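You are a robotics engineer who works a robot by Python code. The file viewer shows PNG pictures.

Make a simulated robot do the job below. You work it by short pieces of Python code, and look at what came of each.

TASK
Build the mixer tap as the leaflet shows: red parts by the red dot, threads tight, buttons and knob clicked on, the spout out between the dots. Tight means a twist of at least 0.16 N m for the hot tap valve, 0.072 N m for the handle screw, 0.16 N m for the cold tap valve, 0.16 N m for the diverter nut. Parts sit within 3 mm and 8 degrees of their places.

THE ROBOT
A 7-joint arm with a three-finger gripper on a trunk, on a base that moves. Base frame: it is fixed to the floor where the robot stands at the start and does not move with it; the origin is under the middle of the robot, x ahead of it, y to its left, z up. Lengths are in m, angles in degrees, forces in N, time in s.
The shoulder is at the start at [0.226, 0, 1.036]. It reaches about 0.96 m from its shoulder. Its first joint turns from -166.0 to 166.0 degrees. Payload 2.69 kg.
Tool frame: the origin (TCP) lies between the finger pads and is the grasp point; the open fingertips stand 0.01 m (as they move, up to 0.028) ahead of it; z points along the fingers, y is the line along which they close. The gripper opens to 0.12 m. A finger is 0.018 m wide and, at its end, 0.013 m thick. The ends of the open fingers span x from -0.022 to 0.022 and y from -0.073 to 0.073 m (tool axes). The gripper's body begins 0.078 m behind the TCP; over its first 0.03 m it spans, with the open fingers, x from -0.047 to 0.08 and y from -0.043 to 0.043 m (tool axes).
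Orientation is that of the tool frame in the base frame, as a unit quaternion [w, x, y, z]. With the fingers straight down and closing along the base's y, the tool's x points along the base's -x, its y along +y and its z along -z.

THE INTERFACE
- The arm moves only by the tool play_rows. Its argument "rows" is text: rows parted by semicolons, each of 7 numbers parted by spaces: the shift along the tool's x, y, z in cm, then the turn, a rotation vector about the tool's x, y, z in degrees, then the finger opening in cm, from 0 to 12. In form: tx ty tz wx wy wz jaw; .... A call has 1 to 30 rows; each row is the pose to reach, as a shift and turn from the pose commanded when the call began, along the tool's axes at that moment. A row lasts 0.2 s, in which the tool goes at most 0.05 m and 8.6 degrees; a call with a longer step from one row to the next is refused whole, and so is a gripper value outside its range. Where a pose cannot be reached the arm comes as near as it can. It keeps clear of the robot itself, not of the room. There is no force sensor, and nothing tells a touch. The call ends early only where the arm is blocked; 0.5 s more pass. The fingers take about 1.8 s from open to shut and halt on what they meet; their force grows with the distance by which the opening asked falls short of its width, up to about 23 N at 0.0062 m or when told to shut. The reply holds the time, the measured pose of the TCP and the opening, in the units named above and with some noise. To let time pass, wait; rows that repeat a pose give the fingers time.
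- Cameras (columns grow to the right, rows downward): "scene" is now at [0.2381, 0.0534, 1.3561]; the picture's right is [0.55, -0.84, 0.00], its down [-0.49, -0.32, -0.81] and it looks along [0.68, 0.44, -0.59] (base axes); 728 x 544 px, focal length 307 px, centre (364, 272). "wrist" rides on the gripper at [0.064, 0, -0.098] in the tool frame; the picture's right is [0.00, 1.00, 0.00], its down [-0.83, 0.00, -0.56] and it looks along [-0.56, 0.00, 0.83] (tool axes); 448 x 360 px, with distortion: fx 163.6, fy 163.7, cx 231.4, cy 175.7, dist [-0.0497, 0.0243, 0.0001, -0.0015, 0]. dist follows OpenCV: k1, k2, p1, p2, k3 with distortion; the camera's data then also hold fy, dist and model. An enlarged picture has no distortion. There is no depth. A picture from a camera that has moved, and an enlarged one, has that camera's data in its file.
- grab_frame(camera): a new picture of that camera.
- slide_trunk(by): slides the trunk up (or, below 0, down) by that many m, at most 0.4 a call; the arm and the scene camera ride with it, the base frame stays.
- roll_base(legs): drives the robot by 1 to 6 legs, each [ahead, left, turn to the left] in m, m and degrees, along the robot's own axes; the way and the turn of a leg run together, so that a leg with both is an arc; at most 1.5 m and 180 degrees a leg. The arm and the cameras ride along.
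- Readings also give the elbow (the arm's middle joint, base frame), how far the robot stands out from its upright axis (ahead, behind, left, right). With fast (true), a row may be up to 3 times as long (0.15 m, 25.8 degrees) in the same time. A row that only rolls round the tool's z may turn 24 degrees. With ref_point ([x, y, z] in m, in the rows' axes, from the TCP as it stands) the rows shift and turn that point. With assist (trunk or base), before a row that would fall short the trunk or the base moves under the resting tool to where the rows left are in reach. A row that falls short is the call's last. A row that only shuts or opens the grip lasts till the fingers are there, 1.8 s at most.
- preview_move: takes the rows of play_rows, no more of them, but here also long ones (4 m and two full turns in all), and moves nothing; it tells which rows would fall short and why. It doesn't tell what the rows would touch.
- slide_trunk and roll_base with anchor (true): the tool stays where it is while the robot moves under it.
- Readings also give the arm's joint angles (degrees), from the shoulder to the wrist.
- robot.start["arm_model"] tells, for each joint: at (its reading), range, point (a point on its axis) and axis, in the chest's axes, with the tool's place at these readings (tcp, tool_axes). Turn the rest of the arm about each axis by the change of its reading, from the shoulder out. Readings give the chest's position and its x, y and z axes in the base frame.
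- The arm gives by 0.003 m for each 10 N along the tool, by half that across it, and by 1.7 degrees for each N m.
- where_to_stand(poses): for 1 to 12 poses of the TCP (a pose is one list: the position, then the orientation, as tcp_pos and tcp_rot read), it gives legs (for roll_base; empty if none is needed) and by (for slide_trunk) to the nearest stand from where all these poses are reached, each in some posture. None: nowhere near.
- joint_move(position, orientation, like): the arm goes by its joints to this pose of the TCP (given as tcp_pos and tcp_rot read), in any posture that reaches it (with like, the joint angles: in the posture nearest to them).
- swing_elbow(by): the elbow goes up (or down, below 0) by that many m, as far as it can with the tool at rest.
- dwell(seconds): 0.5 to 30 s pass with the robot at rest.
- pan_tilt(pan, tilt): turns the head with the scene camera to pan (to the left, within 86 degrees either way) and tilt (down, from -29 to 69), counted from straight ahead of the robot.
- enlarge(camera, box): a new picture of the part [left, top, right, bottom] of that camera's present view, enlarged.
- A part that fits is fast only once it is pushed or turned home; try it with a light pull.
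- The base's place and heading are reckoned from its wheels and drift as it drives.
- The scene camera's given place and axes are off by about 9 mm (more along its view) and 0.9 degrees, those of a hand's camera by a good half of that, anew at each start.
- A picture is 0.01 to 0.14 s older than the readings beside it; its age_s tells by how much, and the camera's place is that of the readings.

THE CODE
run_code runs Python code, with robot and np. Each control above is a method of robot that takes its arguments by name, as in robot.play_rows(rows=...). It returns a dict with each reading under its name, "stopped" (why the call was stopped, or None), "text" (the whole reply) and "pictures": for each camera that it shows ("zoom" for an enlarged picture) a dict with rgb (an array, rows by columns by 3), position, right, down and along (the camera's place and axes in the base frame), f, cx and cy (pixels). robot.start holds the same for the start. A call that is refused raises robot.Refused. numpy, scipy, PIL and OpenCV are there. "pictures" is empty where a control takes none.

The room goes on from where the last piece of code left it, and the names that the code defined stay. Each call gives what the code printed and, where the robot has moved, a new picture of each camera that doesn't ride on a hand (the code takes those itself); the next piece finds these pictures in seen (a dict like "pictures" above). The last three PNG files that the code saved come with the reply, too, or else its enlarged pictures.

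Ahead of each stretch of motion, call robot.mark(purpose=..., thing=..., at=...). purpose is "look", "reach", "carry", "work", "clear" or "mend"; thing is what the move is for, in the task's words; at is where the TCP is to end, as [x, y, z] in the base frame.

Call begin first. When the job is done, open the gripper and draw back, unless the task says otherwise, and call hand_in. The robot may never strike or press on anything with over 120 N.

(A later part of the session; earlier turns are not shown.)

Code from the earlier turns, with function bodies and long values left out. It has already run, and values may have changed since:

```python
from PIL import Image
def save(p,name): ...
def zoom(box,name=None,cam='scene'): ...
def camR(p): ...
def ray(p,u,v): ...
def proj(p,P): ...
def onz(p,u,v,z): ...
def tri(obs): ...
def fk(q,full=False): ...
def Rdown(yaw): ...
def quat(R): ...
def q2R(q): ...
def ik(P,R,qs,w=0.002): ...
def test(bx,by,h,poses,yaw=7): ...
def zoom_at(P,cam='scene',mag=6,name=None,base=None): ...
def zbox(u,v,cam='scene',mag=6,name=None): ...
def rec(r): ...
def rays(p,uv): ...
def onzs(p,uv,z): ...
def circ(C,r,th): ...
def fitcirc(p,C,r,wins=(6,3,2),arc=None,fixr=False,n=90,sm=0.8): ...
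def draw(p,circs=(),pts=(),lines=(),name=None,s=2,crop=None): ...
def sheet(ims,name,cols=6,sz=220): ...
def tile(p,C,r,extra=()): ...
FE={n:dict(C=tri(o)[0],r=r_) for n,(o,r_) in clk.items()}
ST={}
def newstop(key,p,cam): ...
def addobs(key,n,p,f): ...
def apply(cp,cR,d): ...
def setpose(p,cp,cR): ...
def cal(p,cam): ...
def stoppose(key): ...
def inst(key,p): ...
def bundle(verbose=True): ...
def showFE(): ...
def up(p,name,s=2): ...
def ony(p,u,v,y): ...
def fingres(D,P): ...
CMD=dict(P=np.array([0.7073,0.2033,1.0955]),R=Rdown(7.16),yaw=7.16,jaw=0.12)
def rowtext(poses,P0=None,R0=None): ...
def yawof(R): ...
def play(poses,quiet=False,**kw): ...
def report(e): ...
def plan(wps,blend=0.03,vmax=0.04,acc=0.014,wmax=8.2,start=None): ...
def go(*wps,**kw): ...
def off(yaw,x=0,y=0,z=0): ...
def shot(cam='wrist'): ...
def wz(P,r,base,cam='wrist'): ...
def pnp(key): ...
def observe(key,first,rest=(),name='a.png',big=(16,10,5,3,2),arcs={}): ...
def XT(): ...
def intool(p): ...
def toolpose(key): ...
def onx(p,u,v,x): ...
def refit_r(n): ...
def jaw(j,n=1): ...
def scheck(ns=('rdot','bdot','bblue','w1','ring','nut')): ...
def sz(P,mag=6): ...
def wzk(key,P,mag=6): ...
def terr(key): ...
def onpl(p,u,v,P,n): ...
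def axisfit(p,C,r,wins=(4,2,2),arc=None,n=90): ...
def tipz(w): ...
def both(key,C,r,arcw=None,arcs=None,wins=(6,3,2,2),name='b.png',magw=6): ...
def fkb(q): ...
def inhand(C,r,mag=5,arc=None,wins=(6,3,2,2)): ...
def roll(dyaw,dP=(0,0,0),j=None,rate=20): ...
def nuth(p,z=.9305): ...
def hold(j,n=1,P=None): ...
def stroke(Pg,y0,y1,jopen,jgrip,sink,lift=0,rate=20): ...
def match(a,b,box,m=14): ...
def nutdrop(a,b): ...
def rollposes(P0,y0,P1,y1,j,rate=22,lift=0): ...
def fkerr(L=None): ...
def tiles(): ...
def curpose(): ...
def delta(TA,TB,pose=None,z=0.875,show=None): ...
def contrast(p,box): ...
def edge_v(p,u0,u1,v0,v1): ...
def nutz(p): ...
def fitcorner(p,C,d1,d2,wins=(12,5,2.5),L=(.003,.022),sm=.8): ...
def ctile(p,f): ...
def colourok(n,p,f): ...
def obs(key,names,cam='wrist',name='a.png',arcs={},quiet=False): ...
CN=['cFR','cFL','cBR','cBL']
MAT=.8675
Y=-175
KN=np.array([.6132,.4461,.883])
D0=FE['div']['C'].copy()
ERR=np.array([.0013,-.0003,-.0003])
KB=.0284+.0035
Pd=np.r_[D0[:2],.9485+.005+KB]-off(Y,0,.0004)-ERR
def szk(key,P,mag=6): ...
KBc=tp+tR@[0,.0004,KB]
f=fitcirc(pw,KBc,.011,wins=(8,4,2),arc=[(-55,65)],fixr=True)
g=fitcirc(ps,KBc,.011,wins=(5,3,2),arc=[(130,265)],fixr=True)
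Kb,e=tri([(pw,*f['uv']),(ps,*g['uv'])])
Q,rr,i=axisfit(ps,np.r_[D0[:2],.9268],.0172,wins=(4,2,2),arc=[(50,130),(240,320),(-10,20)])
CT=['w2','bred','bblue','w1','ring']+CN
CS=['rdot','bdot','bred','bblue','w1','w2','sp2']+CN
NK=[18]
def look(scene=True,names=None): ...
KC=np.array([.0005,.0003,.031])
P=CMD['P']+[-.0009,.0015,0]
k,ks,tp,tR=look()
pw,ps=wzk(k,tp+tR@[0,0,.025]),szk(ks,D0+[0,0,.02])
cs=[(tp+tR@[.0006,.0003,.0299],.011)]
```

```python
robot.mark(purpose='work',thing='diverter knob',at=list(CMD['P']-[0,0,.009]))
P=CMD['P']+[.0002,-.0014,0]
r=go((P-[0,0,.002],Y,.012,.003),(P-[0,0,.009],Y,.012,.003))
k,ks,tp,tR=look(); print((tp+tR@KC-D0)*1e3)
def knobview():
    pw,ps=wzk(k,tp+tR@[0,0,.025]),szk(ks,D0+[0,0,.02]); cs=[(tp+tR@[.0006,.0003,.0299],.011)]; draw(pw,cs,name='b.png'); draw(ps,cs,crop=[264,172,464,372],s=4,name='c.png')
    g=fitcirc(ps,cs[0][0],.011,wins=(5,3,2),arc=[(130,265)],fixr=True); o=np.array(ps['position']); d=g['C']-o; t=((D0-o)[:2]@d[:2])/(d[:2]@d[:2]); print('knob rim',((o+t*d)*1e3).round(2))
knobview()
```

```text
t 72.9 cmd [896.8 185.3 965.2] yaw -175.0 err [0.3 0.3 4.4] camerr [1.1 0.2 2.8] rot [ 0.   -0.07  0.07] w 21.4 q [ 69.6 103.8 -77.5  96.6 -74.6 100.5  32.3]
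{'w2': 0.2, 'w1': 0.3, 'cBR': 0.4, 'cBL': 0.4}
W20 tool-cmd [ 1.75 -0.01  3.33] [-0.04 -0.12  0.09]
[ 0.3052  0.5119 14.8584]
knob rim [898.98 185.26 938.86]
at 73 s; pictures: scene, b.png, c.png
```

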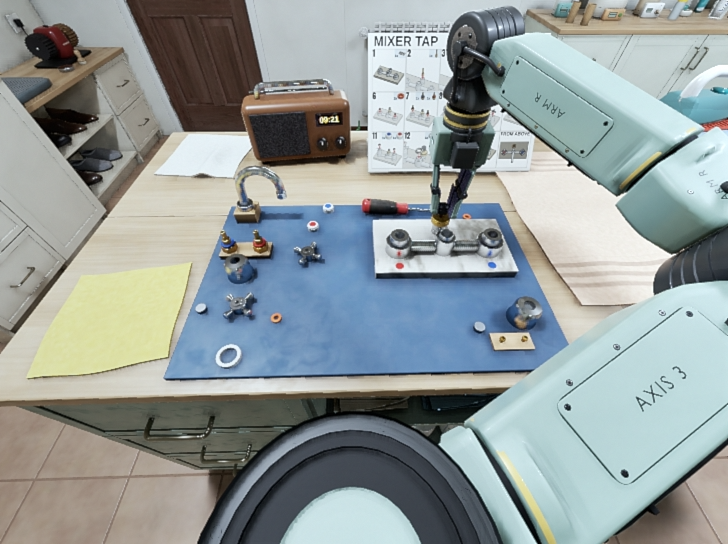

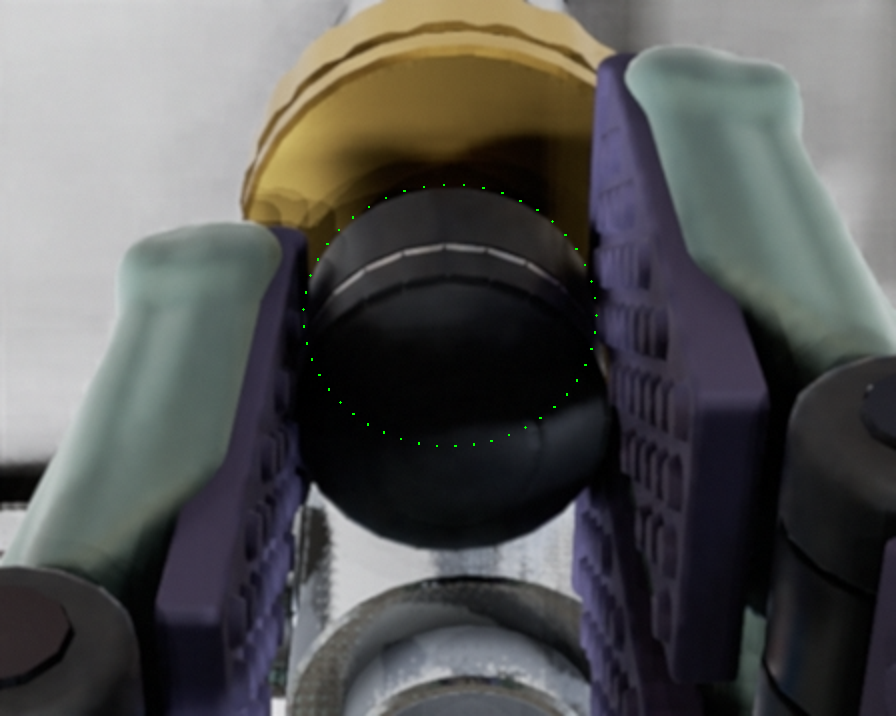

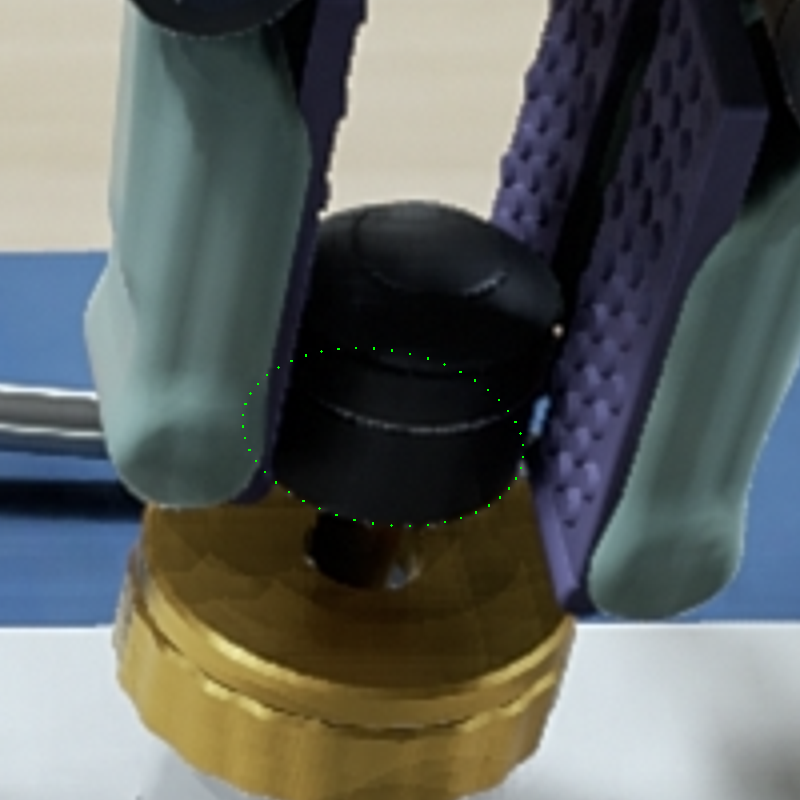

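```python
r=go((CMD['P']+[0,-.0003,-.0035],Y,.012,.002))
k,ks,tp,tR=look(); print((tp+tR@KC-D0)*1e3); knobview()
```

```text
t 73.6 cmd [896.8 185.  961.7] yaw -175.0 err [0.  0.6 7.8] camerr [0.7 0.3 6.4] rot [-0.15 -0.24  0.12] w 21.4 q [ 69.7 103.8 -77.4  96.8 -74.8 100.4  32.4]
{'w2': 0.1, 'w1': 0.3, 'ring': 0.2, 'cBR': 0.5, 'cBL': 0.7}
W21 tool-cmd [1.56 0.51 6.81] [-0.11 -0.27  0.08]
[ 0.1921  0.6973 14.8413]
knob rim [898.98 185.28 938.65]
at 74 s; pictures: scene, b.png, c.png
```

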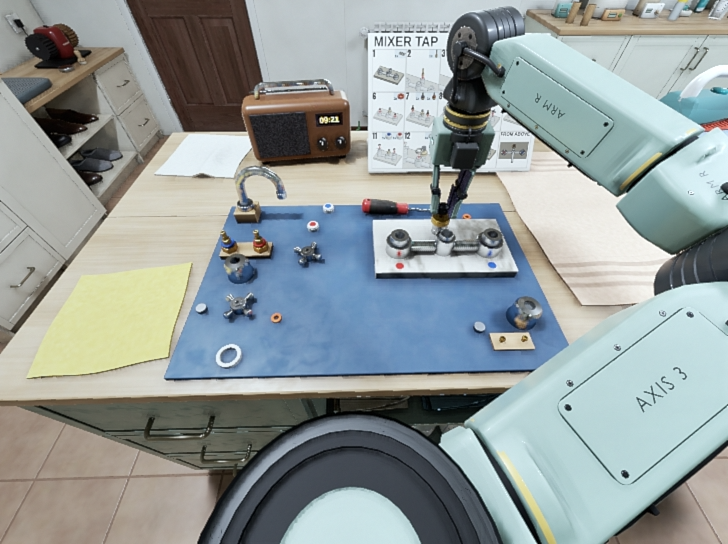

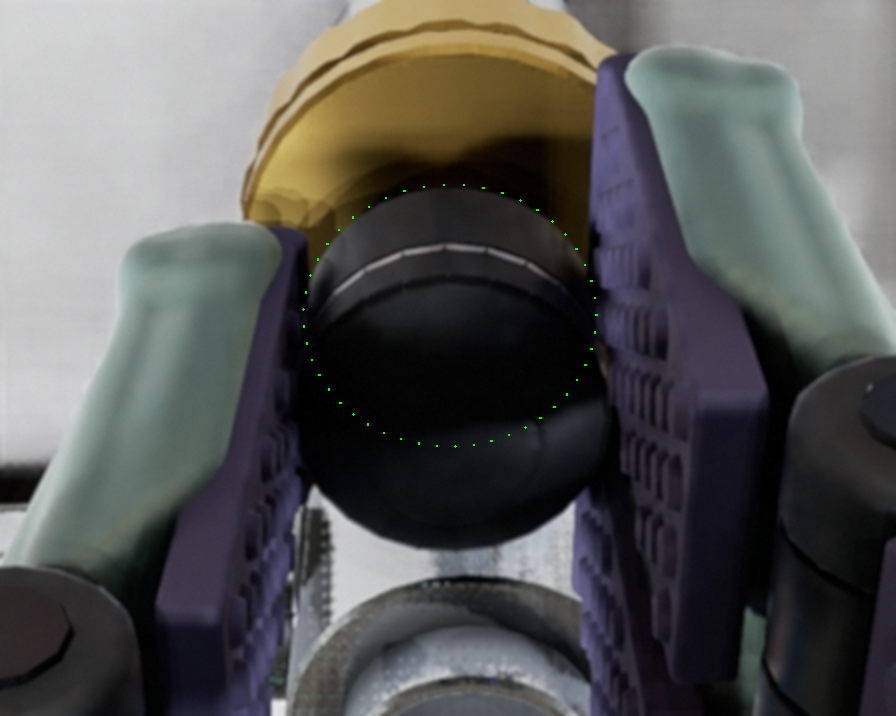

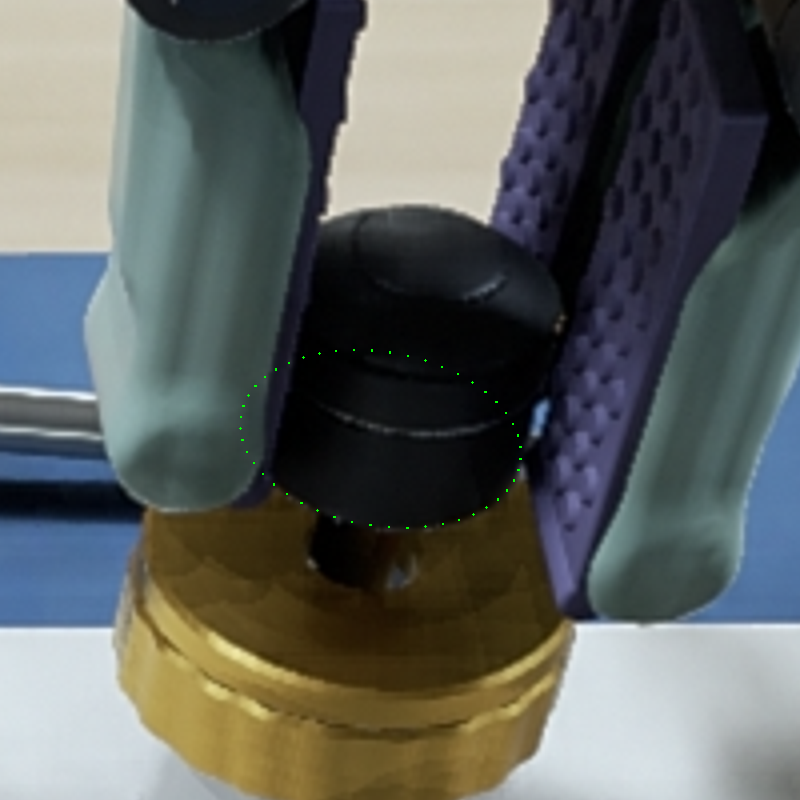

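```python
r=go((np.r_[CMD['P'][:2],.9715],Y,.012,.004))
k,ks,tp,tR=look(); print((tp+tR@KC-D0)*1e3); knobview()
```

```text
t 74.6 cmd [896.8 185.  971.5] yaw -175.0 err [ 0.5 -0.5 -0.7] camerr [ 0.9 -0.2  0. ] rot [-0.    0.11  0.19] w 21.4 q [ 69.7 104.  -77.3  96.4 -74.3 100.8  32. ]
{'w2': 0.1, 'w1': 0.3, 'ring': 0.1, 'cBR': 0.3, 'cBL': 0.5}
W22 tool-cmd [ 1.72 -0.58 -0.78] [-0.04  0.06  0.12]
[ 0.1766 -0.3609 17.0441]
knob rim [898.72 184.08 941.05]
at 75 s; pictures: scene, b.png, c.png
```

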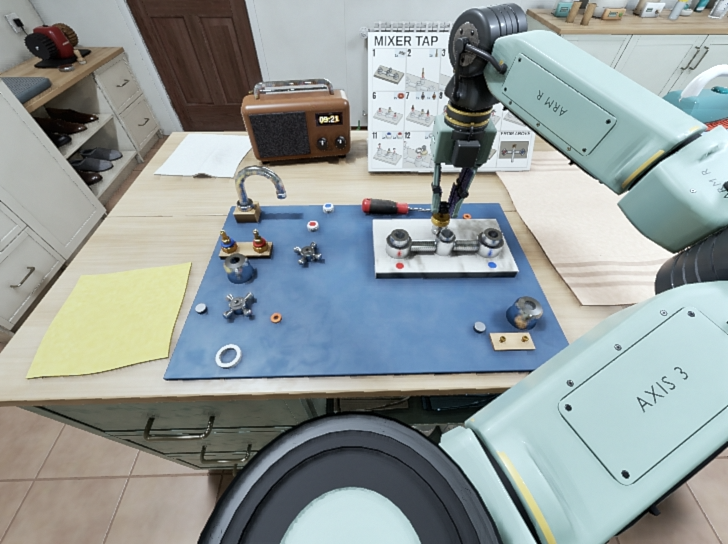

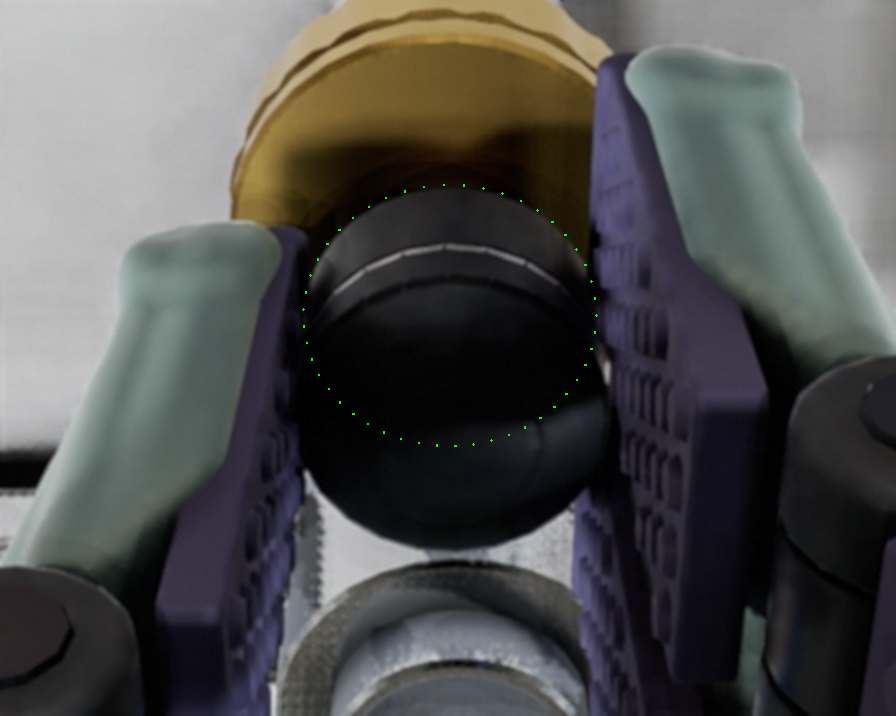

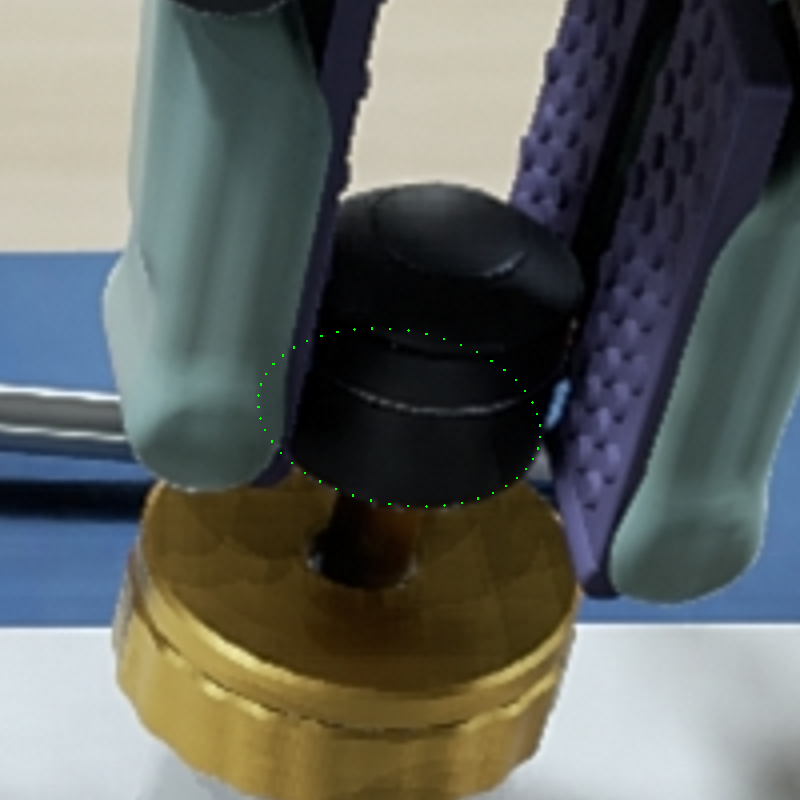

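```python
r=go((np.r_[CMD['P'][:2]+[0,.0003],.9775],Y,.012,.003))
k,ks,tp,tR=look(); print((tp+tR@KC-D0)*1e3); knobview()
```

```text
t 75.4 cmd [896.8 185.3 977.5] yaw -175.0 err [ 0.7  0.1 -1.3] camerr [ 0.8 -0.3 -1.8] rot [-0.03 -0.04  0.17] w 21.4 q [ 69.5 104.5 -76.9  96.  -73.9 101.2  32.1]
{'w2': 0.1, 'bred': 0.4, 'w1': 0.6, 'ring': 0.3, 'cFR': 0.3, 'cBR': 0.3, 'cBL': 0.6}
W23 tool-cmd [ 1.7   0.01 -1.56] [-0.06  0.08  0.11]
[ 0.1471  0.5202 22.2728]
knob rim [898.93 185.02 946.18]
at 75 s; pictures: scene, b.png, c.png
```

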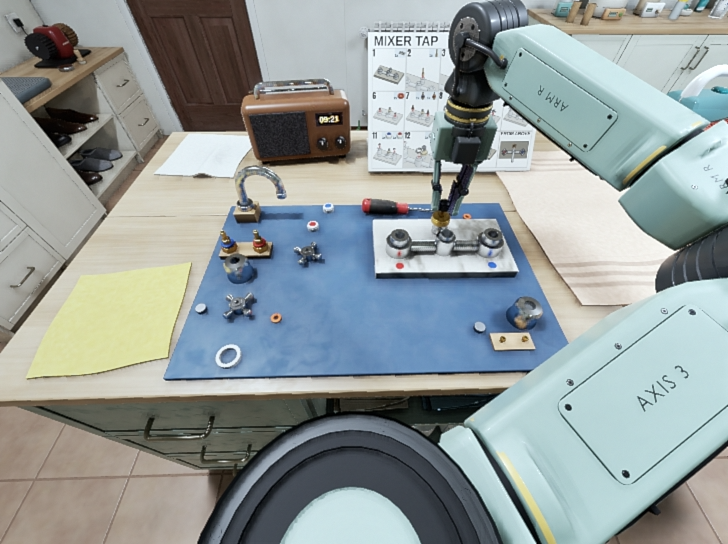

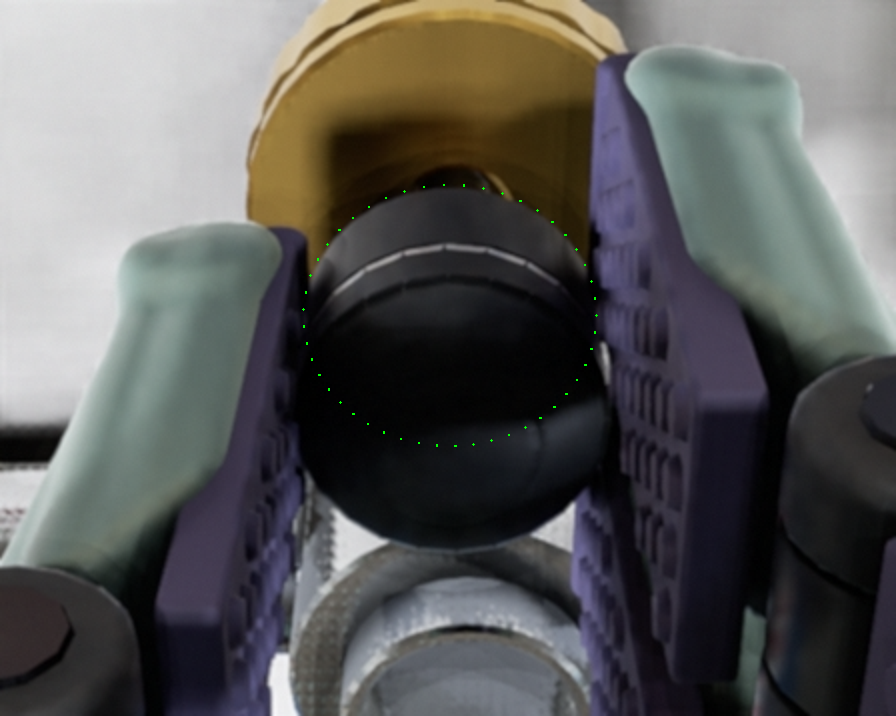

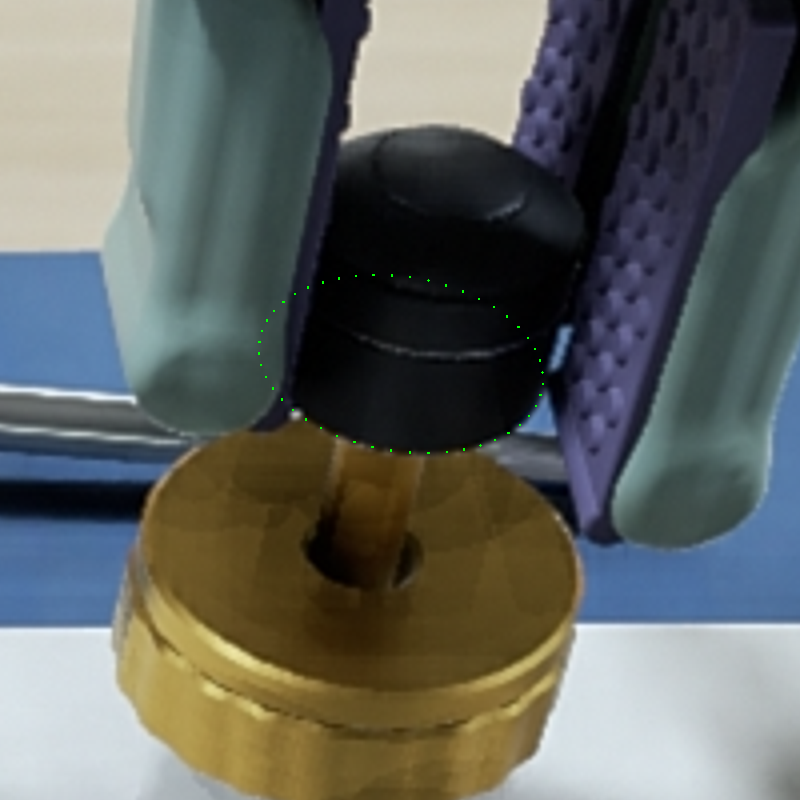

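```python
r=go((CMD['P']+[0,0,.0015],Y,.012,.002))
k,ks,tp,tR=look(); print((tp+tR@KC-D0)*1e3); knobview()
```

```text
t 75.6 cmd [896.8 185.3 979. ] yaw -175.0 err [ 0.7  0.1 -2.8] camerr [ 0.9 -0.3 -3.4] rot [-0.03  0.01  0.17] w 21.4 q [ 69.5 104.5 -76.9  96.  -73.9 101.2  32.1]
{'w2': 0.1, 'bred': 0.5, 'w1': 0.6, 'ring': 0.5, 'cFR': 0.2, 'cBR': 0.4, 'cBL': 0.6}
W24 tool-cmd [ 1.73  0.01 -3.04] [-0.06  0.12  0.11]
[ 0.1581  0.5234 22.2845]
knob rim [898.93 185.04 946.21]
at 76 s; pictures: scene, b.png, c.png
```

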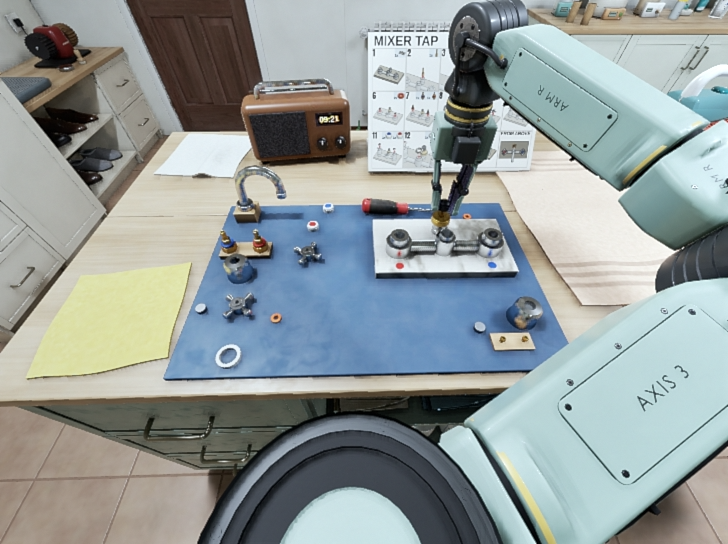

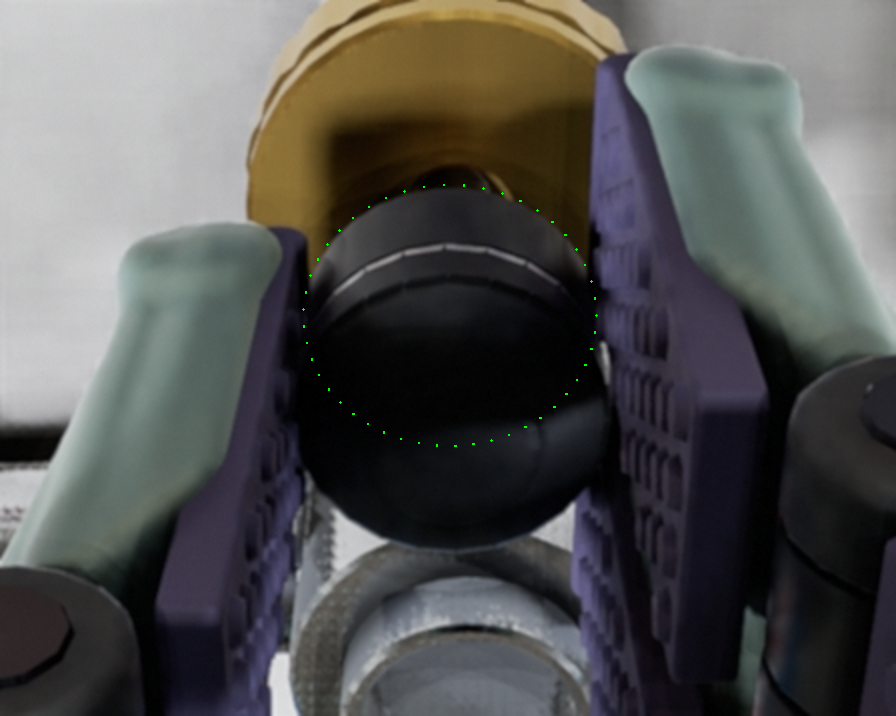

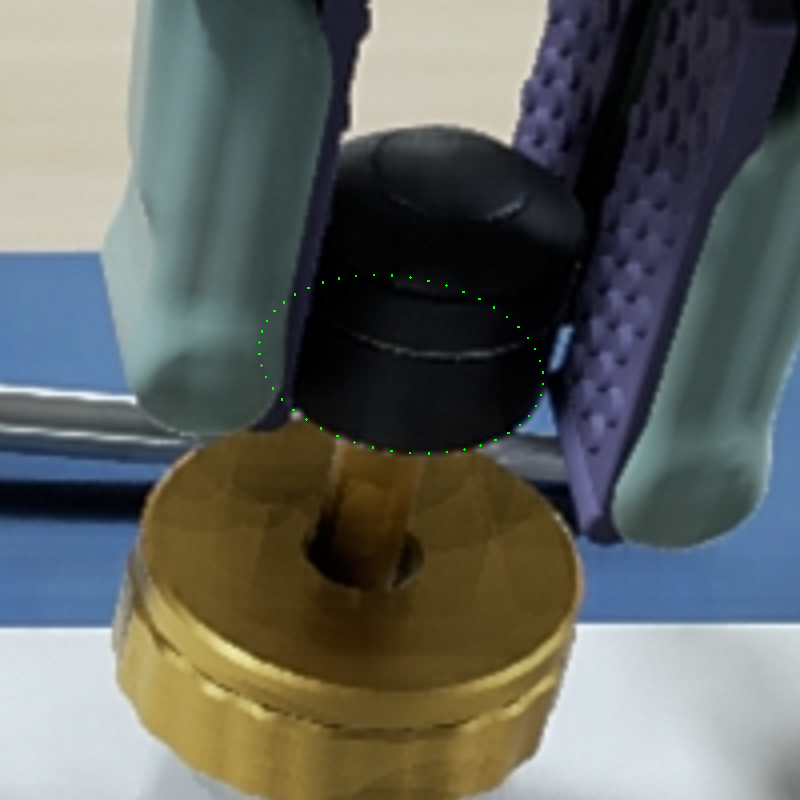

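```python
def settle(s=.5):
    r=robot.dwell(seconds=s); e=rec(r); e.update(CP=CMD['P'].copy(),CR=CMD['R'].copy(),stopped=r['stopped'],text=r['text']); report(e)
settle(); k,ks,tp,tR=look(); print((tp+tR@KC-D0)*1e3); knobview()
```

```text
t 76.1 cmd [896.8 185.3 979. ] yaw -175.0 err [ 0.7  0.1 -2.7] camerr [ 1.  -0.3 -3.4] rot [-0.02  0.02  0.17] w 21.4 q [ 69.5 104.5 -76.9  96.  -73.9 101.2  32. ]
{'w2': 0.1, 'bred': 0.4, 'w1': 0.5, 'ring': 0.5, 'cFR': 0.1, 'cBR': 0.5, 'cBL': 0.5}
W25 tool-cmd [ 1.78 -0.02 -3.08] [-0.04  0.15  0.12]
[ 0.1913  0.5032 22.2521]
knob rim [898.94 185.05 946.25]
at 76 s; pictures: scene, b.png, c.png
```

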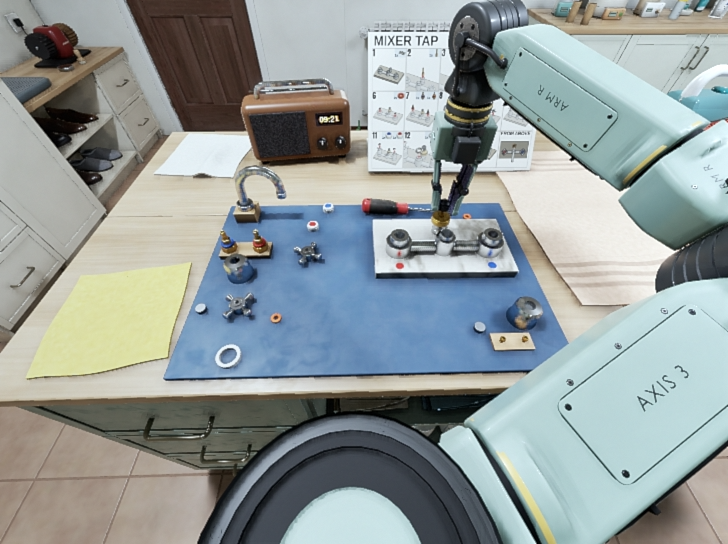

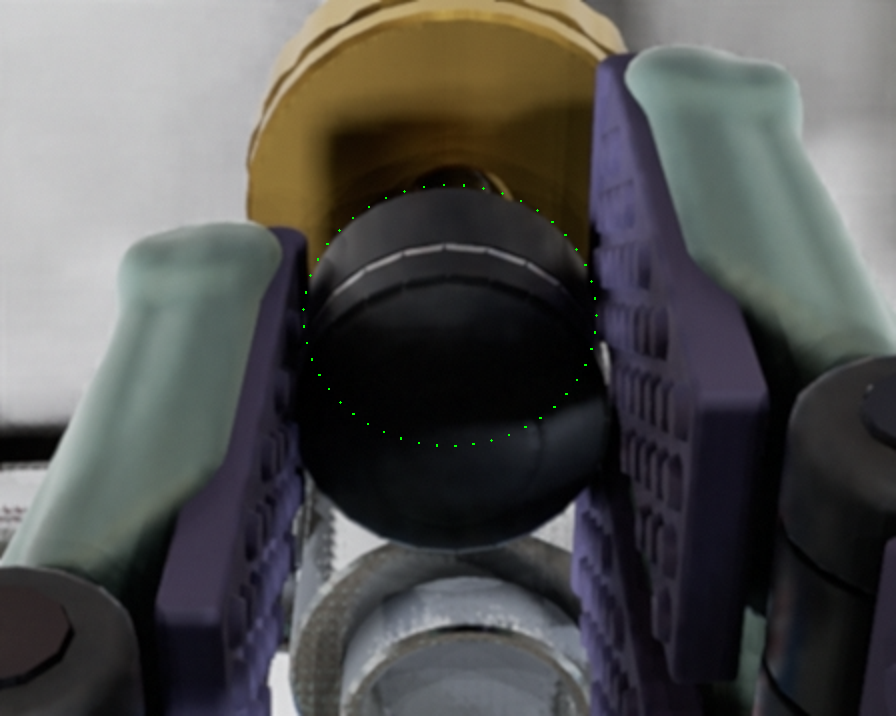

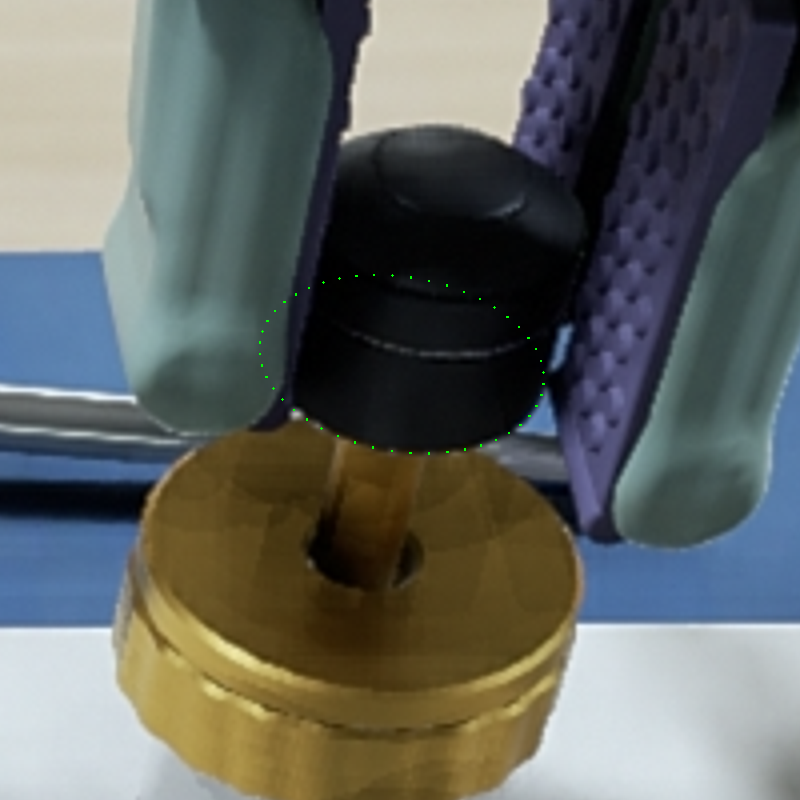

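```python
P=np.r_[CMD['P'][:2],.9685]
r=play(plan([(P,Y,.012,.004)])+[(P,Rdown(Y),.032)],quiet=True)
ERR=np.array([.0015,-.0002,-.0004]); Y=-132
robot.mark(purpose='reach',thing='grey disc for the cold side',at=list(FE['sp2']['C']+[0,0,.024]))
H=FE['sp2']['C']+[0,0,.015+.0284]-ERR
r=go((np.r_[P[:2],1.005],-175,.032,.025),(np.r_[H[:2],.975],Y,.03),(H,Y,.028,.015),blend=.025)
k,ks,tp,tR=look(names=['sp2','bdot','rdot','sh2']+CN); up(ST[k]['full'],'w.png',3); save(szk(ks,D0),'b.png')
```

```text
t 79.9 cmd [689.7 126.1 921.5] yaw -132.0 err [ 1.6 -0.1  0.6] camerr [ 2.7 -0.2 -1.8] rot [ 0.16 -0.07  0.29] w 28.2 q [105.6  99.1 -72.  132.9 -71.   96.6 -11. ]
{'sp2': 0.0, 'bdot': 0.0}
W26 tool-cmd [ 2.03 -0.65 -1.63] [ 0.15 -0.04  0.28]
at 80 s; pictures: scene, w.png, b.png
```

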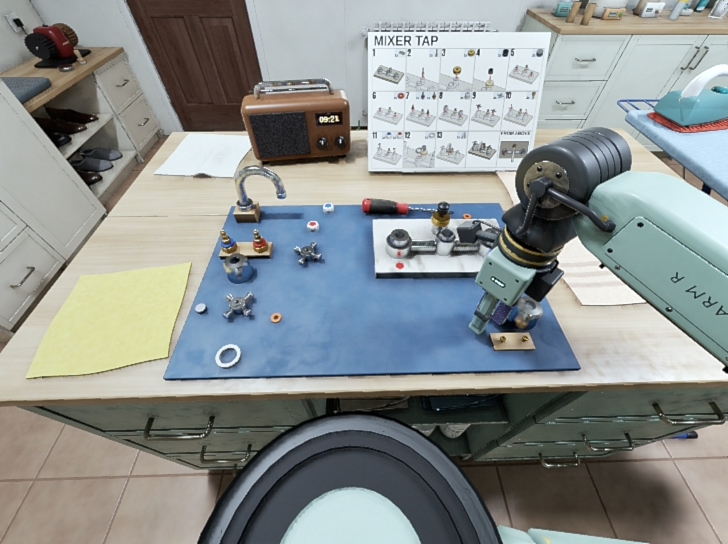

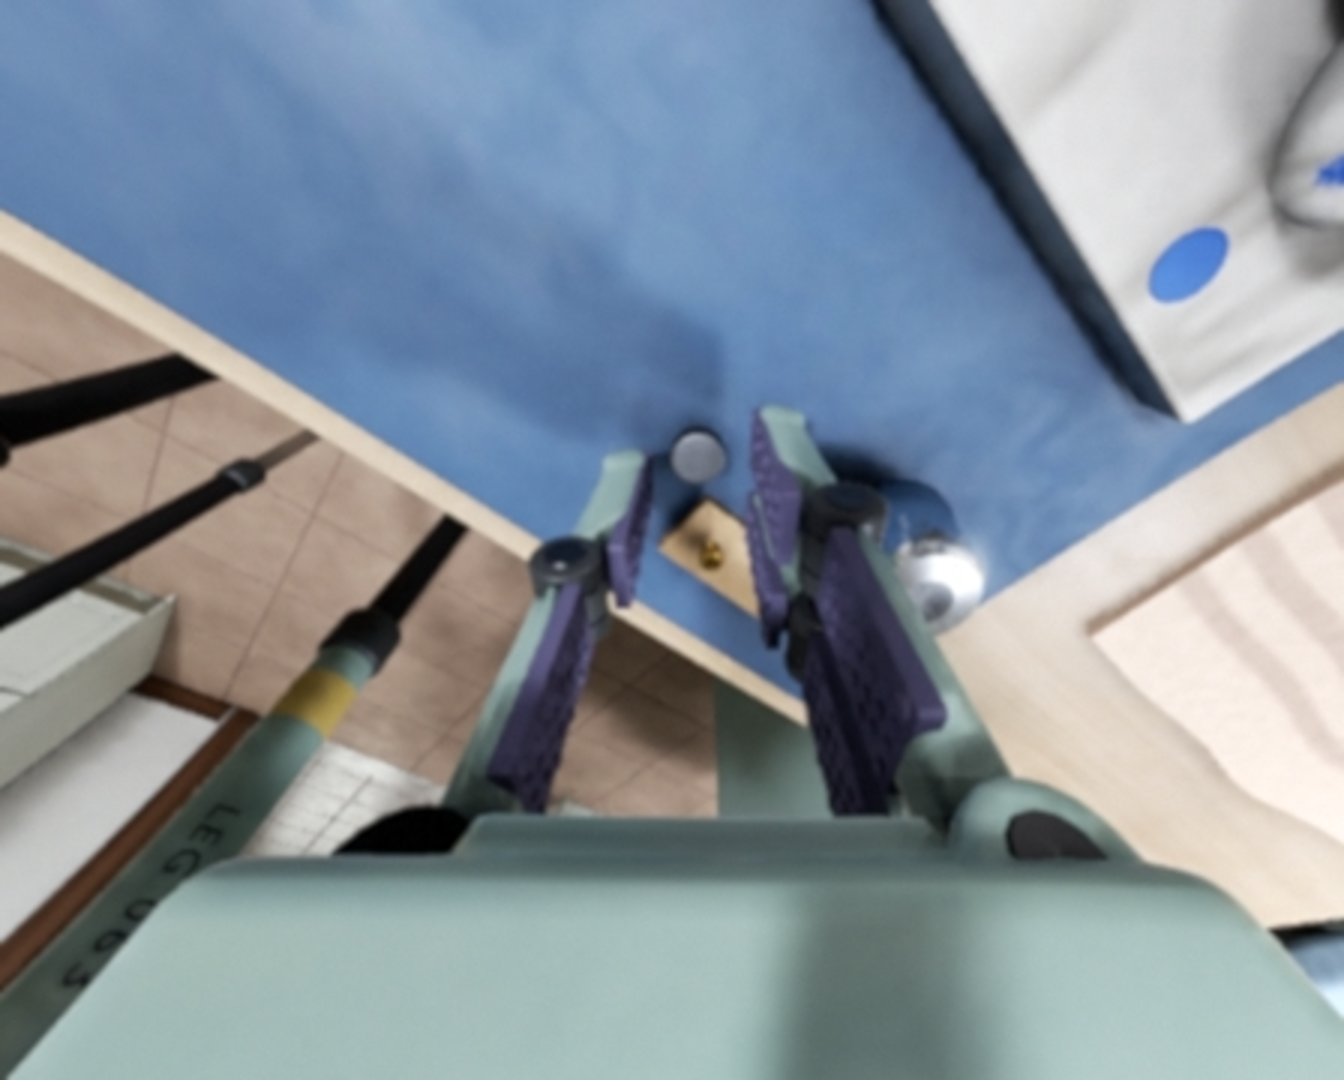

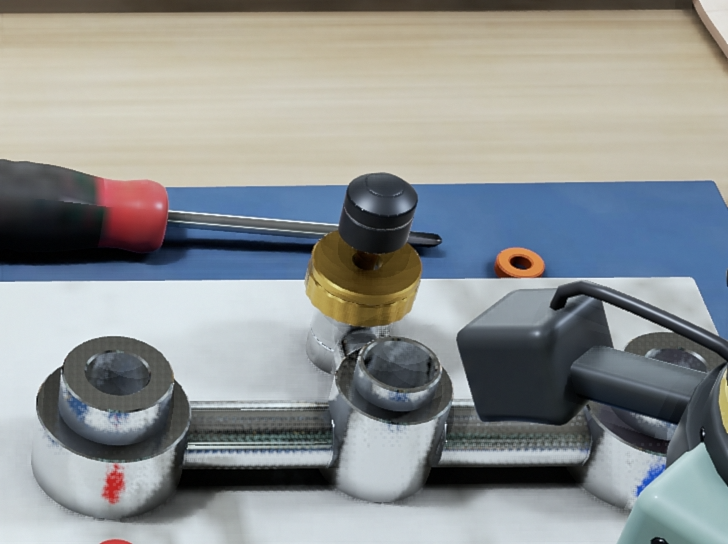

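```python
L1=zoom([452,55,540,122]);L2=zoom([368,88,456,154]);L3=zoom([435,105,535,172]);L4=zoom([368,112,456,175])
S=Image.new('RGB',(1456,1088))
for i,p in enumerate((L1,L2,L3,L4)): S.paste(Image.fromarray(p['rgb']),(i%2*728,i//2*544))
S.save('a.png')
K26=wzk(k,[.668,.098,.88]); up(K26,'b.png'); K26s=szk(ks,[.668,.08,.88]); K26k=(k,ks)
print(tR.T@(FE['sp2']['C']-tp))
```

```text
[-0.0001 -0.0007  0.0422]
at 80 s; pictures: a.png, b.png
```

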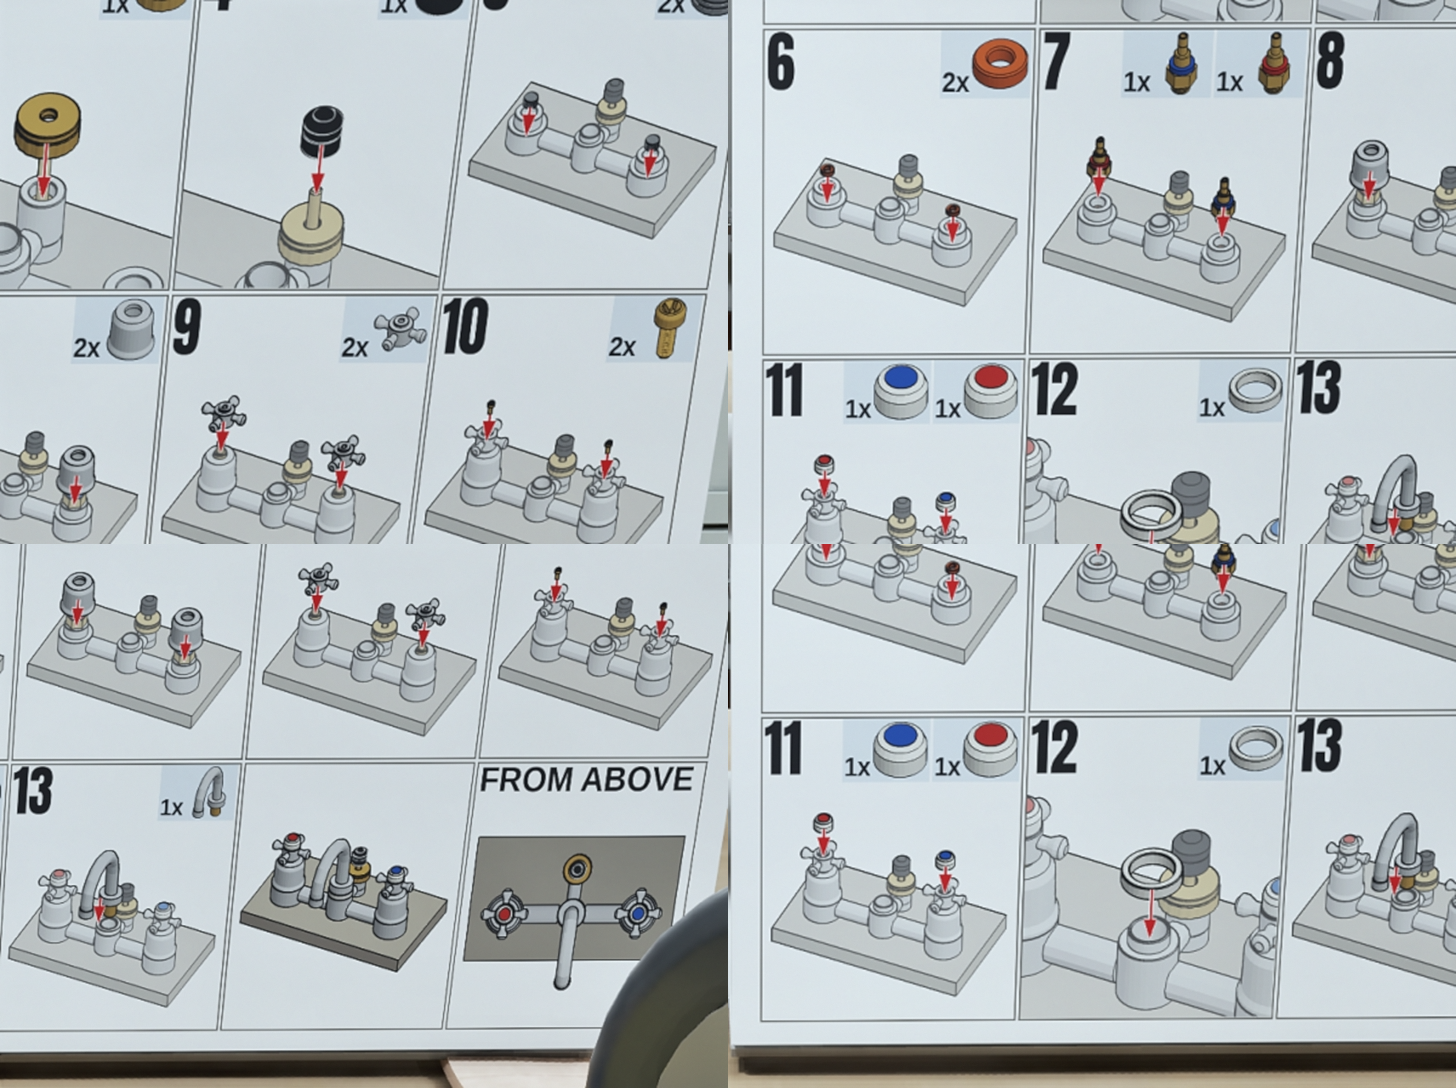

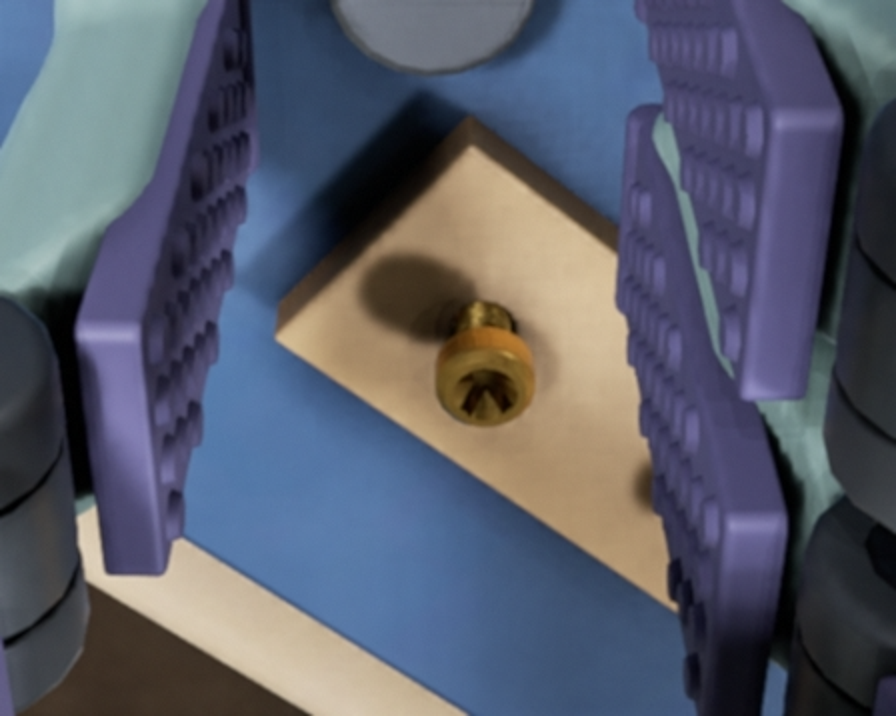

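```python
def pick(C,ztip,Y,jpre,jgrip,oy=0,ox=0,err=None,v=.01):
    P=np.r_[C[:2],ztip+.0284]-off(Y,ox,oy)-(ERR if err is None else err)
    return play(plan([(P,Y,jpre,v)])+[(P,Rdown(Y),jgrip)]*2)
def carry(Pd,Y,zc,v=.008,zb=.025,**kw):
    P=CMD['P'].copy(); j=CMD['jaw']
    return go((np.r_[P[:2],zc],CMD['yaw'],j,.03),(np.r_[Pd[:2],max(zc,Pd[2]+.018)],Y,j),(Pd,Y,j,v),blend=zb,**kw)
S2c=FE['sp2']['C'].copy()
r=pick(S2c,S2c[2]-.004,Y,.025,.009,oy=.0005,err=np.array([.0017,-.0004,-.0008]))
CC=FE['cold']['C'].copy(); HC=FE['hot']['C'].copy(); CS.remove('sp2'); DB=.0284+.0062
Pd=CC+[0,0,.004+DB]-off(-175,0,.0005)-ERR; Y=-175
robot.mark(purpose='carry',thing='grey disc for the cold side',at=list(Pd-[0,0,.009]))
r=carry(Pd,Y,.985)
k,ks,tp,tR=look(); 
C=both_=None
def both(k,ks,C,r,arcw=None,arcs=None,name='b.png',magw=6,fixr=False,extra=()):
    pw,ps=wzk(k,C,magw),szk(ks,C); f=fitcirc(pw,C,r,wins=(10,5,2,2),arc=arcw,fixr=fixr); g=fitcirc(ps,C,r,wins=(4,2,2),arc=arcs,fixr=fixr)
    P,e=tri([(pw,*f['uv']),(ps,*g['uv'])]); f=fitcirc(pw,P,r,wins=(2,2),arc=arcw,fixr=fixr); g=fitcirc(ps,P,r,wins=(2,2),arc=arcs,fixr=fixr)
    P,e=tri([(pw,*f['uv']),(ps,*g['uv'])]); tp,tR=toolpose(k); print('centre',(P*1e3).round(2),e,'r',round(f['r']*1e3,2),round(g['r']*1e3,2),'inl',round(f['inl'],2),round(g['inl'],2),'in tool',(tR.T@(P-tp)*1e3).round(2))
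    u,v=proj(ps,P); sheet([('w',draw(pw,[(P,f['r'])]+list(extra),crop=[44,0,404,360])),('s',draw(ps,[(P,g['r'])]+list(extra),crop=[u-75,v-60,u+75,v+90],s=4))],name,cols=2,sz=640)
    return P
C=both(k,ks,tp+tR@[0,.0005,.0244],.0083,extra=[(CC,.0095),(CC,.0168)]); print((C-CC)*1e3)
```

```text
t 82.1 cmd [689.2 126.7 902.9] yaw -132.0 err [ 1.2  1.1 -0. ] camerr [ 1.4 -0.  -0.1] rot [ 0.07 -0.2   0.3 ] w 16.0 q [105.8  98.  -74.3 134.2 -73.3  95.4 -10.5]
t 84.7 cmd [855.5  94.3 966.7] yaw -175.0 err [0.4 0.3 0. ] camerr [ 1.8  1.1 -0.5] rot [ 0.03 -0.32  0.26] w 16.0 q [ 83.9 110.3 -82.1  99.5 -68.7  93.8  19.9]
{'rdot': 0.2, 'w1': 0.5, 'ring': 0.3, 'cBR': 0.2}
W27 tool-cmd [1.41 0.71 0.11] [ 0.05 -0.3   0.38]
centre [856.64  94.52 941.66] [0.0, 0.0] r 8.39 8.38 inl 0.79 0.88 in tool [-0.45  0.49 25.13]
[-0.4074  0.8945 13.9711]
at 85 s; pictures: scene, b.png
```

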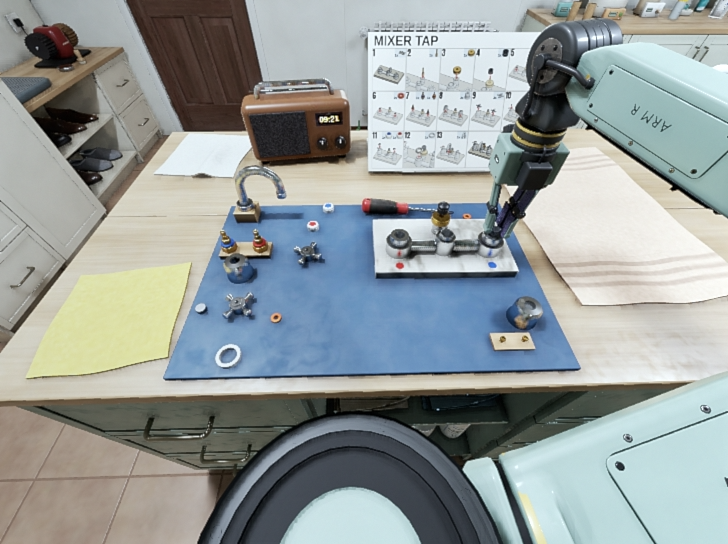

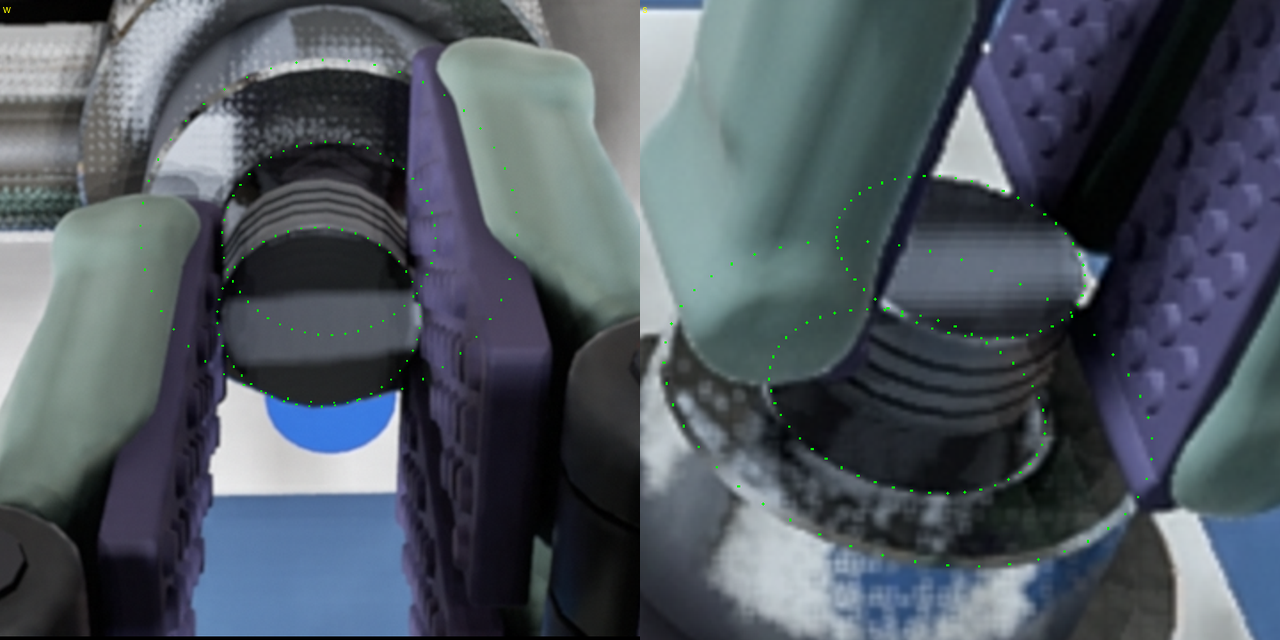

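```python
DC=np.array([-.00045,.0005,.0251])
P=CMD['P']+[.0004,-.0006,0]
r=go((P-[0,0,.002],Y,.009,.003),(P-[0,0,.0095],Y,.009,.003))
k,ks,tp,tR=look(); C=both(k,ks,tp+tR@DC,.0083,extra=[(CC,.0095),(CC,.0168)]); print((C-CC)*1e3)
```

```text
t 85.8 cmd [855.9  93.7 957.2] yaw -175.0 err [-0.1  1.7  0.7] camerr [ 0.6  1.1 -0.3] rot [ 0.04 -0.33  0.46] w 16.0 q [ 84.  109.6 -82.8 100.3 -69.4  93.   20.1]
{'rdot': 0.1, 'w1': 0.3, 'cBR': 0.1}
W28 tool-cmd [0.55 1.18 0.33] [ 0.07 -0.32  0.39]
centre [856.17  94.5  932.32] [0.1, 0.1] r 8.42 8.59 inl 0.81 0.83 in tool [-0.47  0.4  25.19]
[-0.8802  0.8747  4.6331]
at 86 s; pictures: scene, b.png
```

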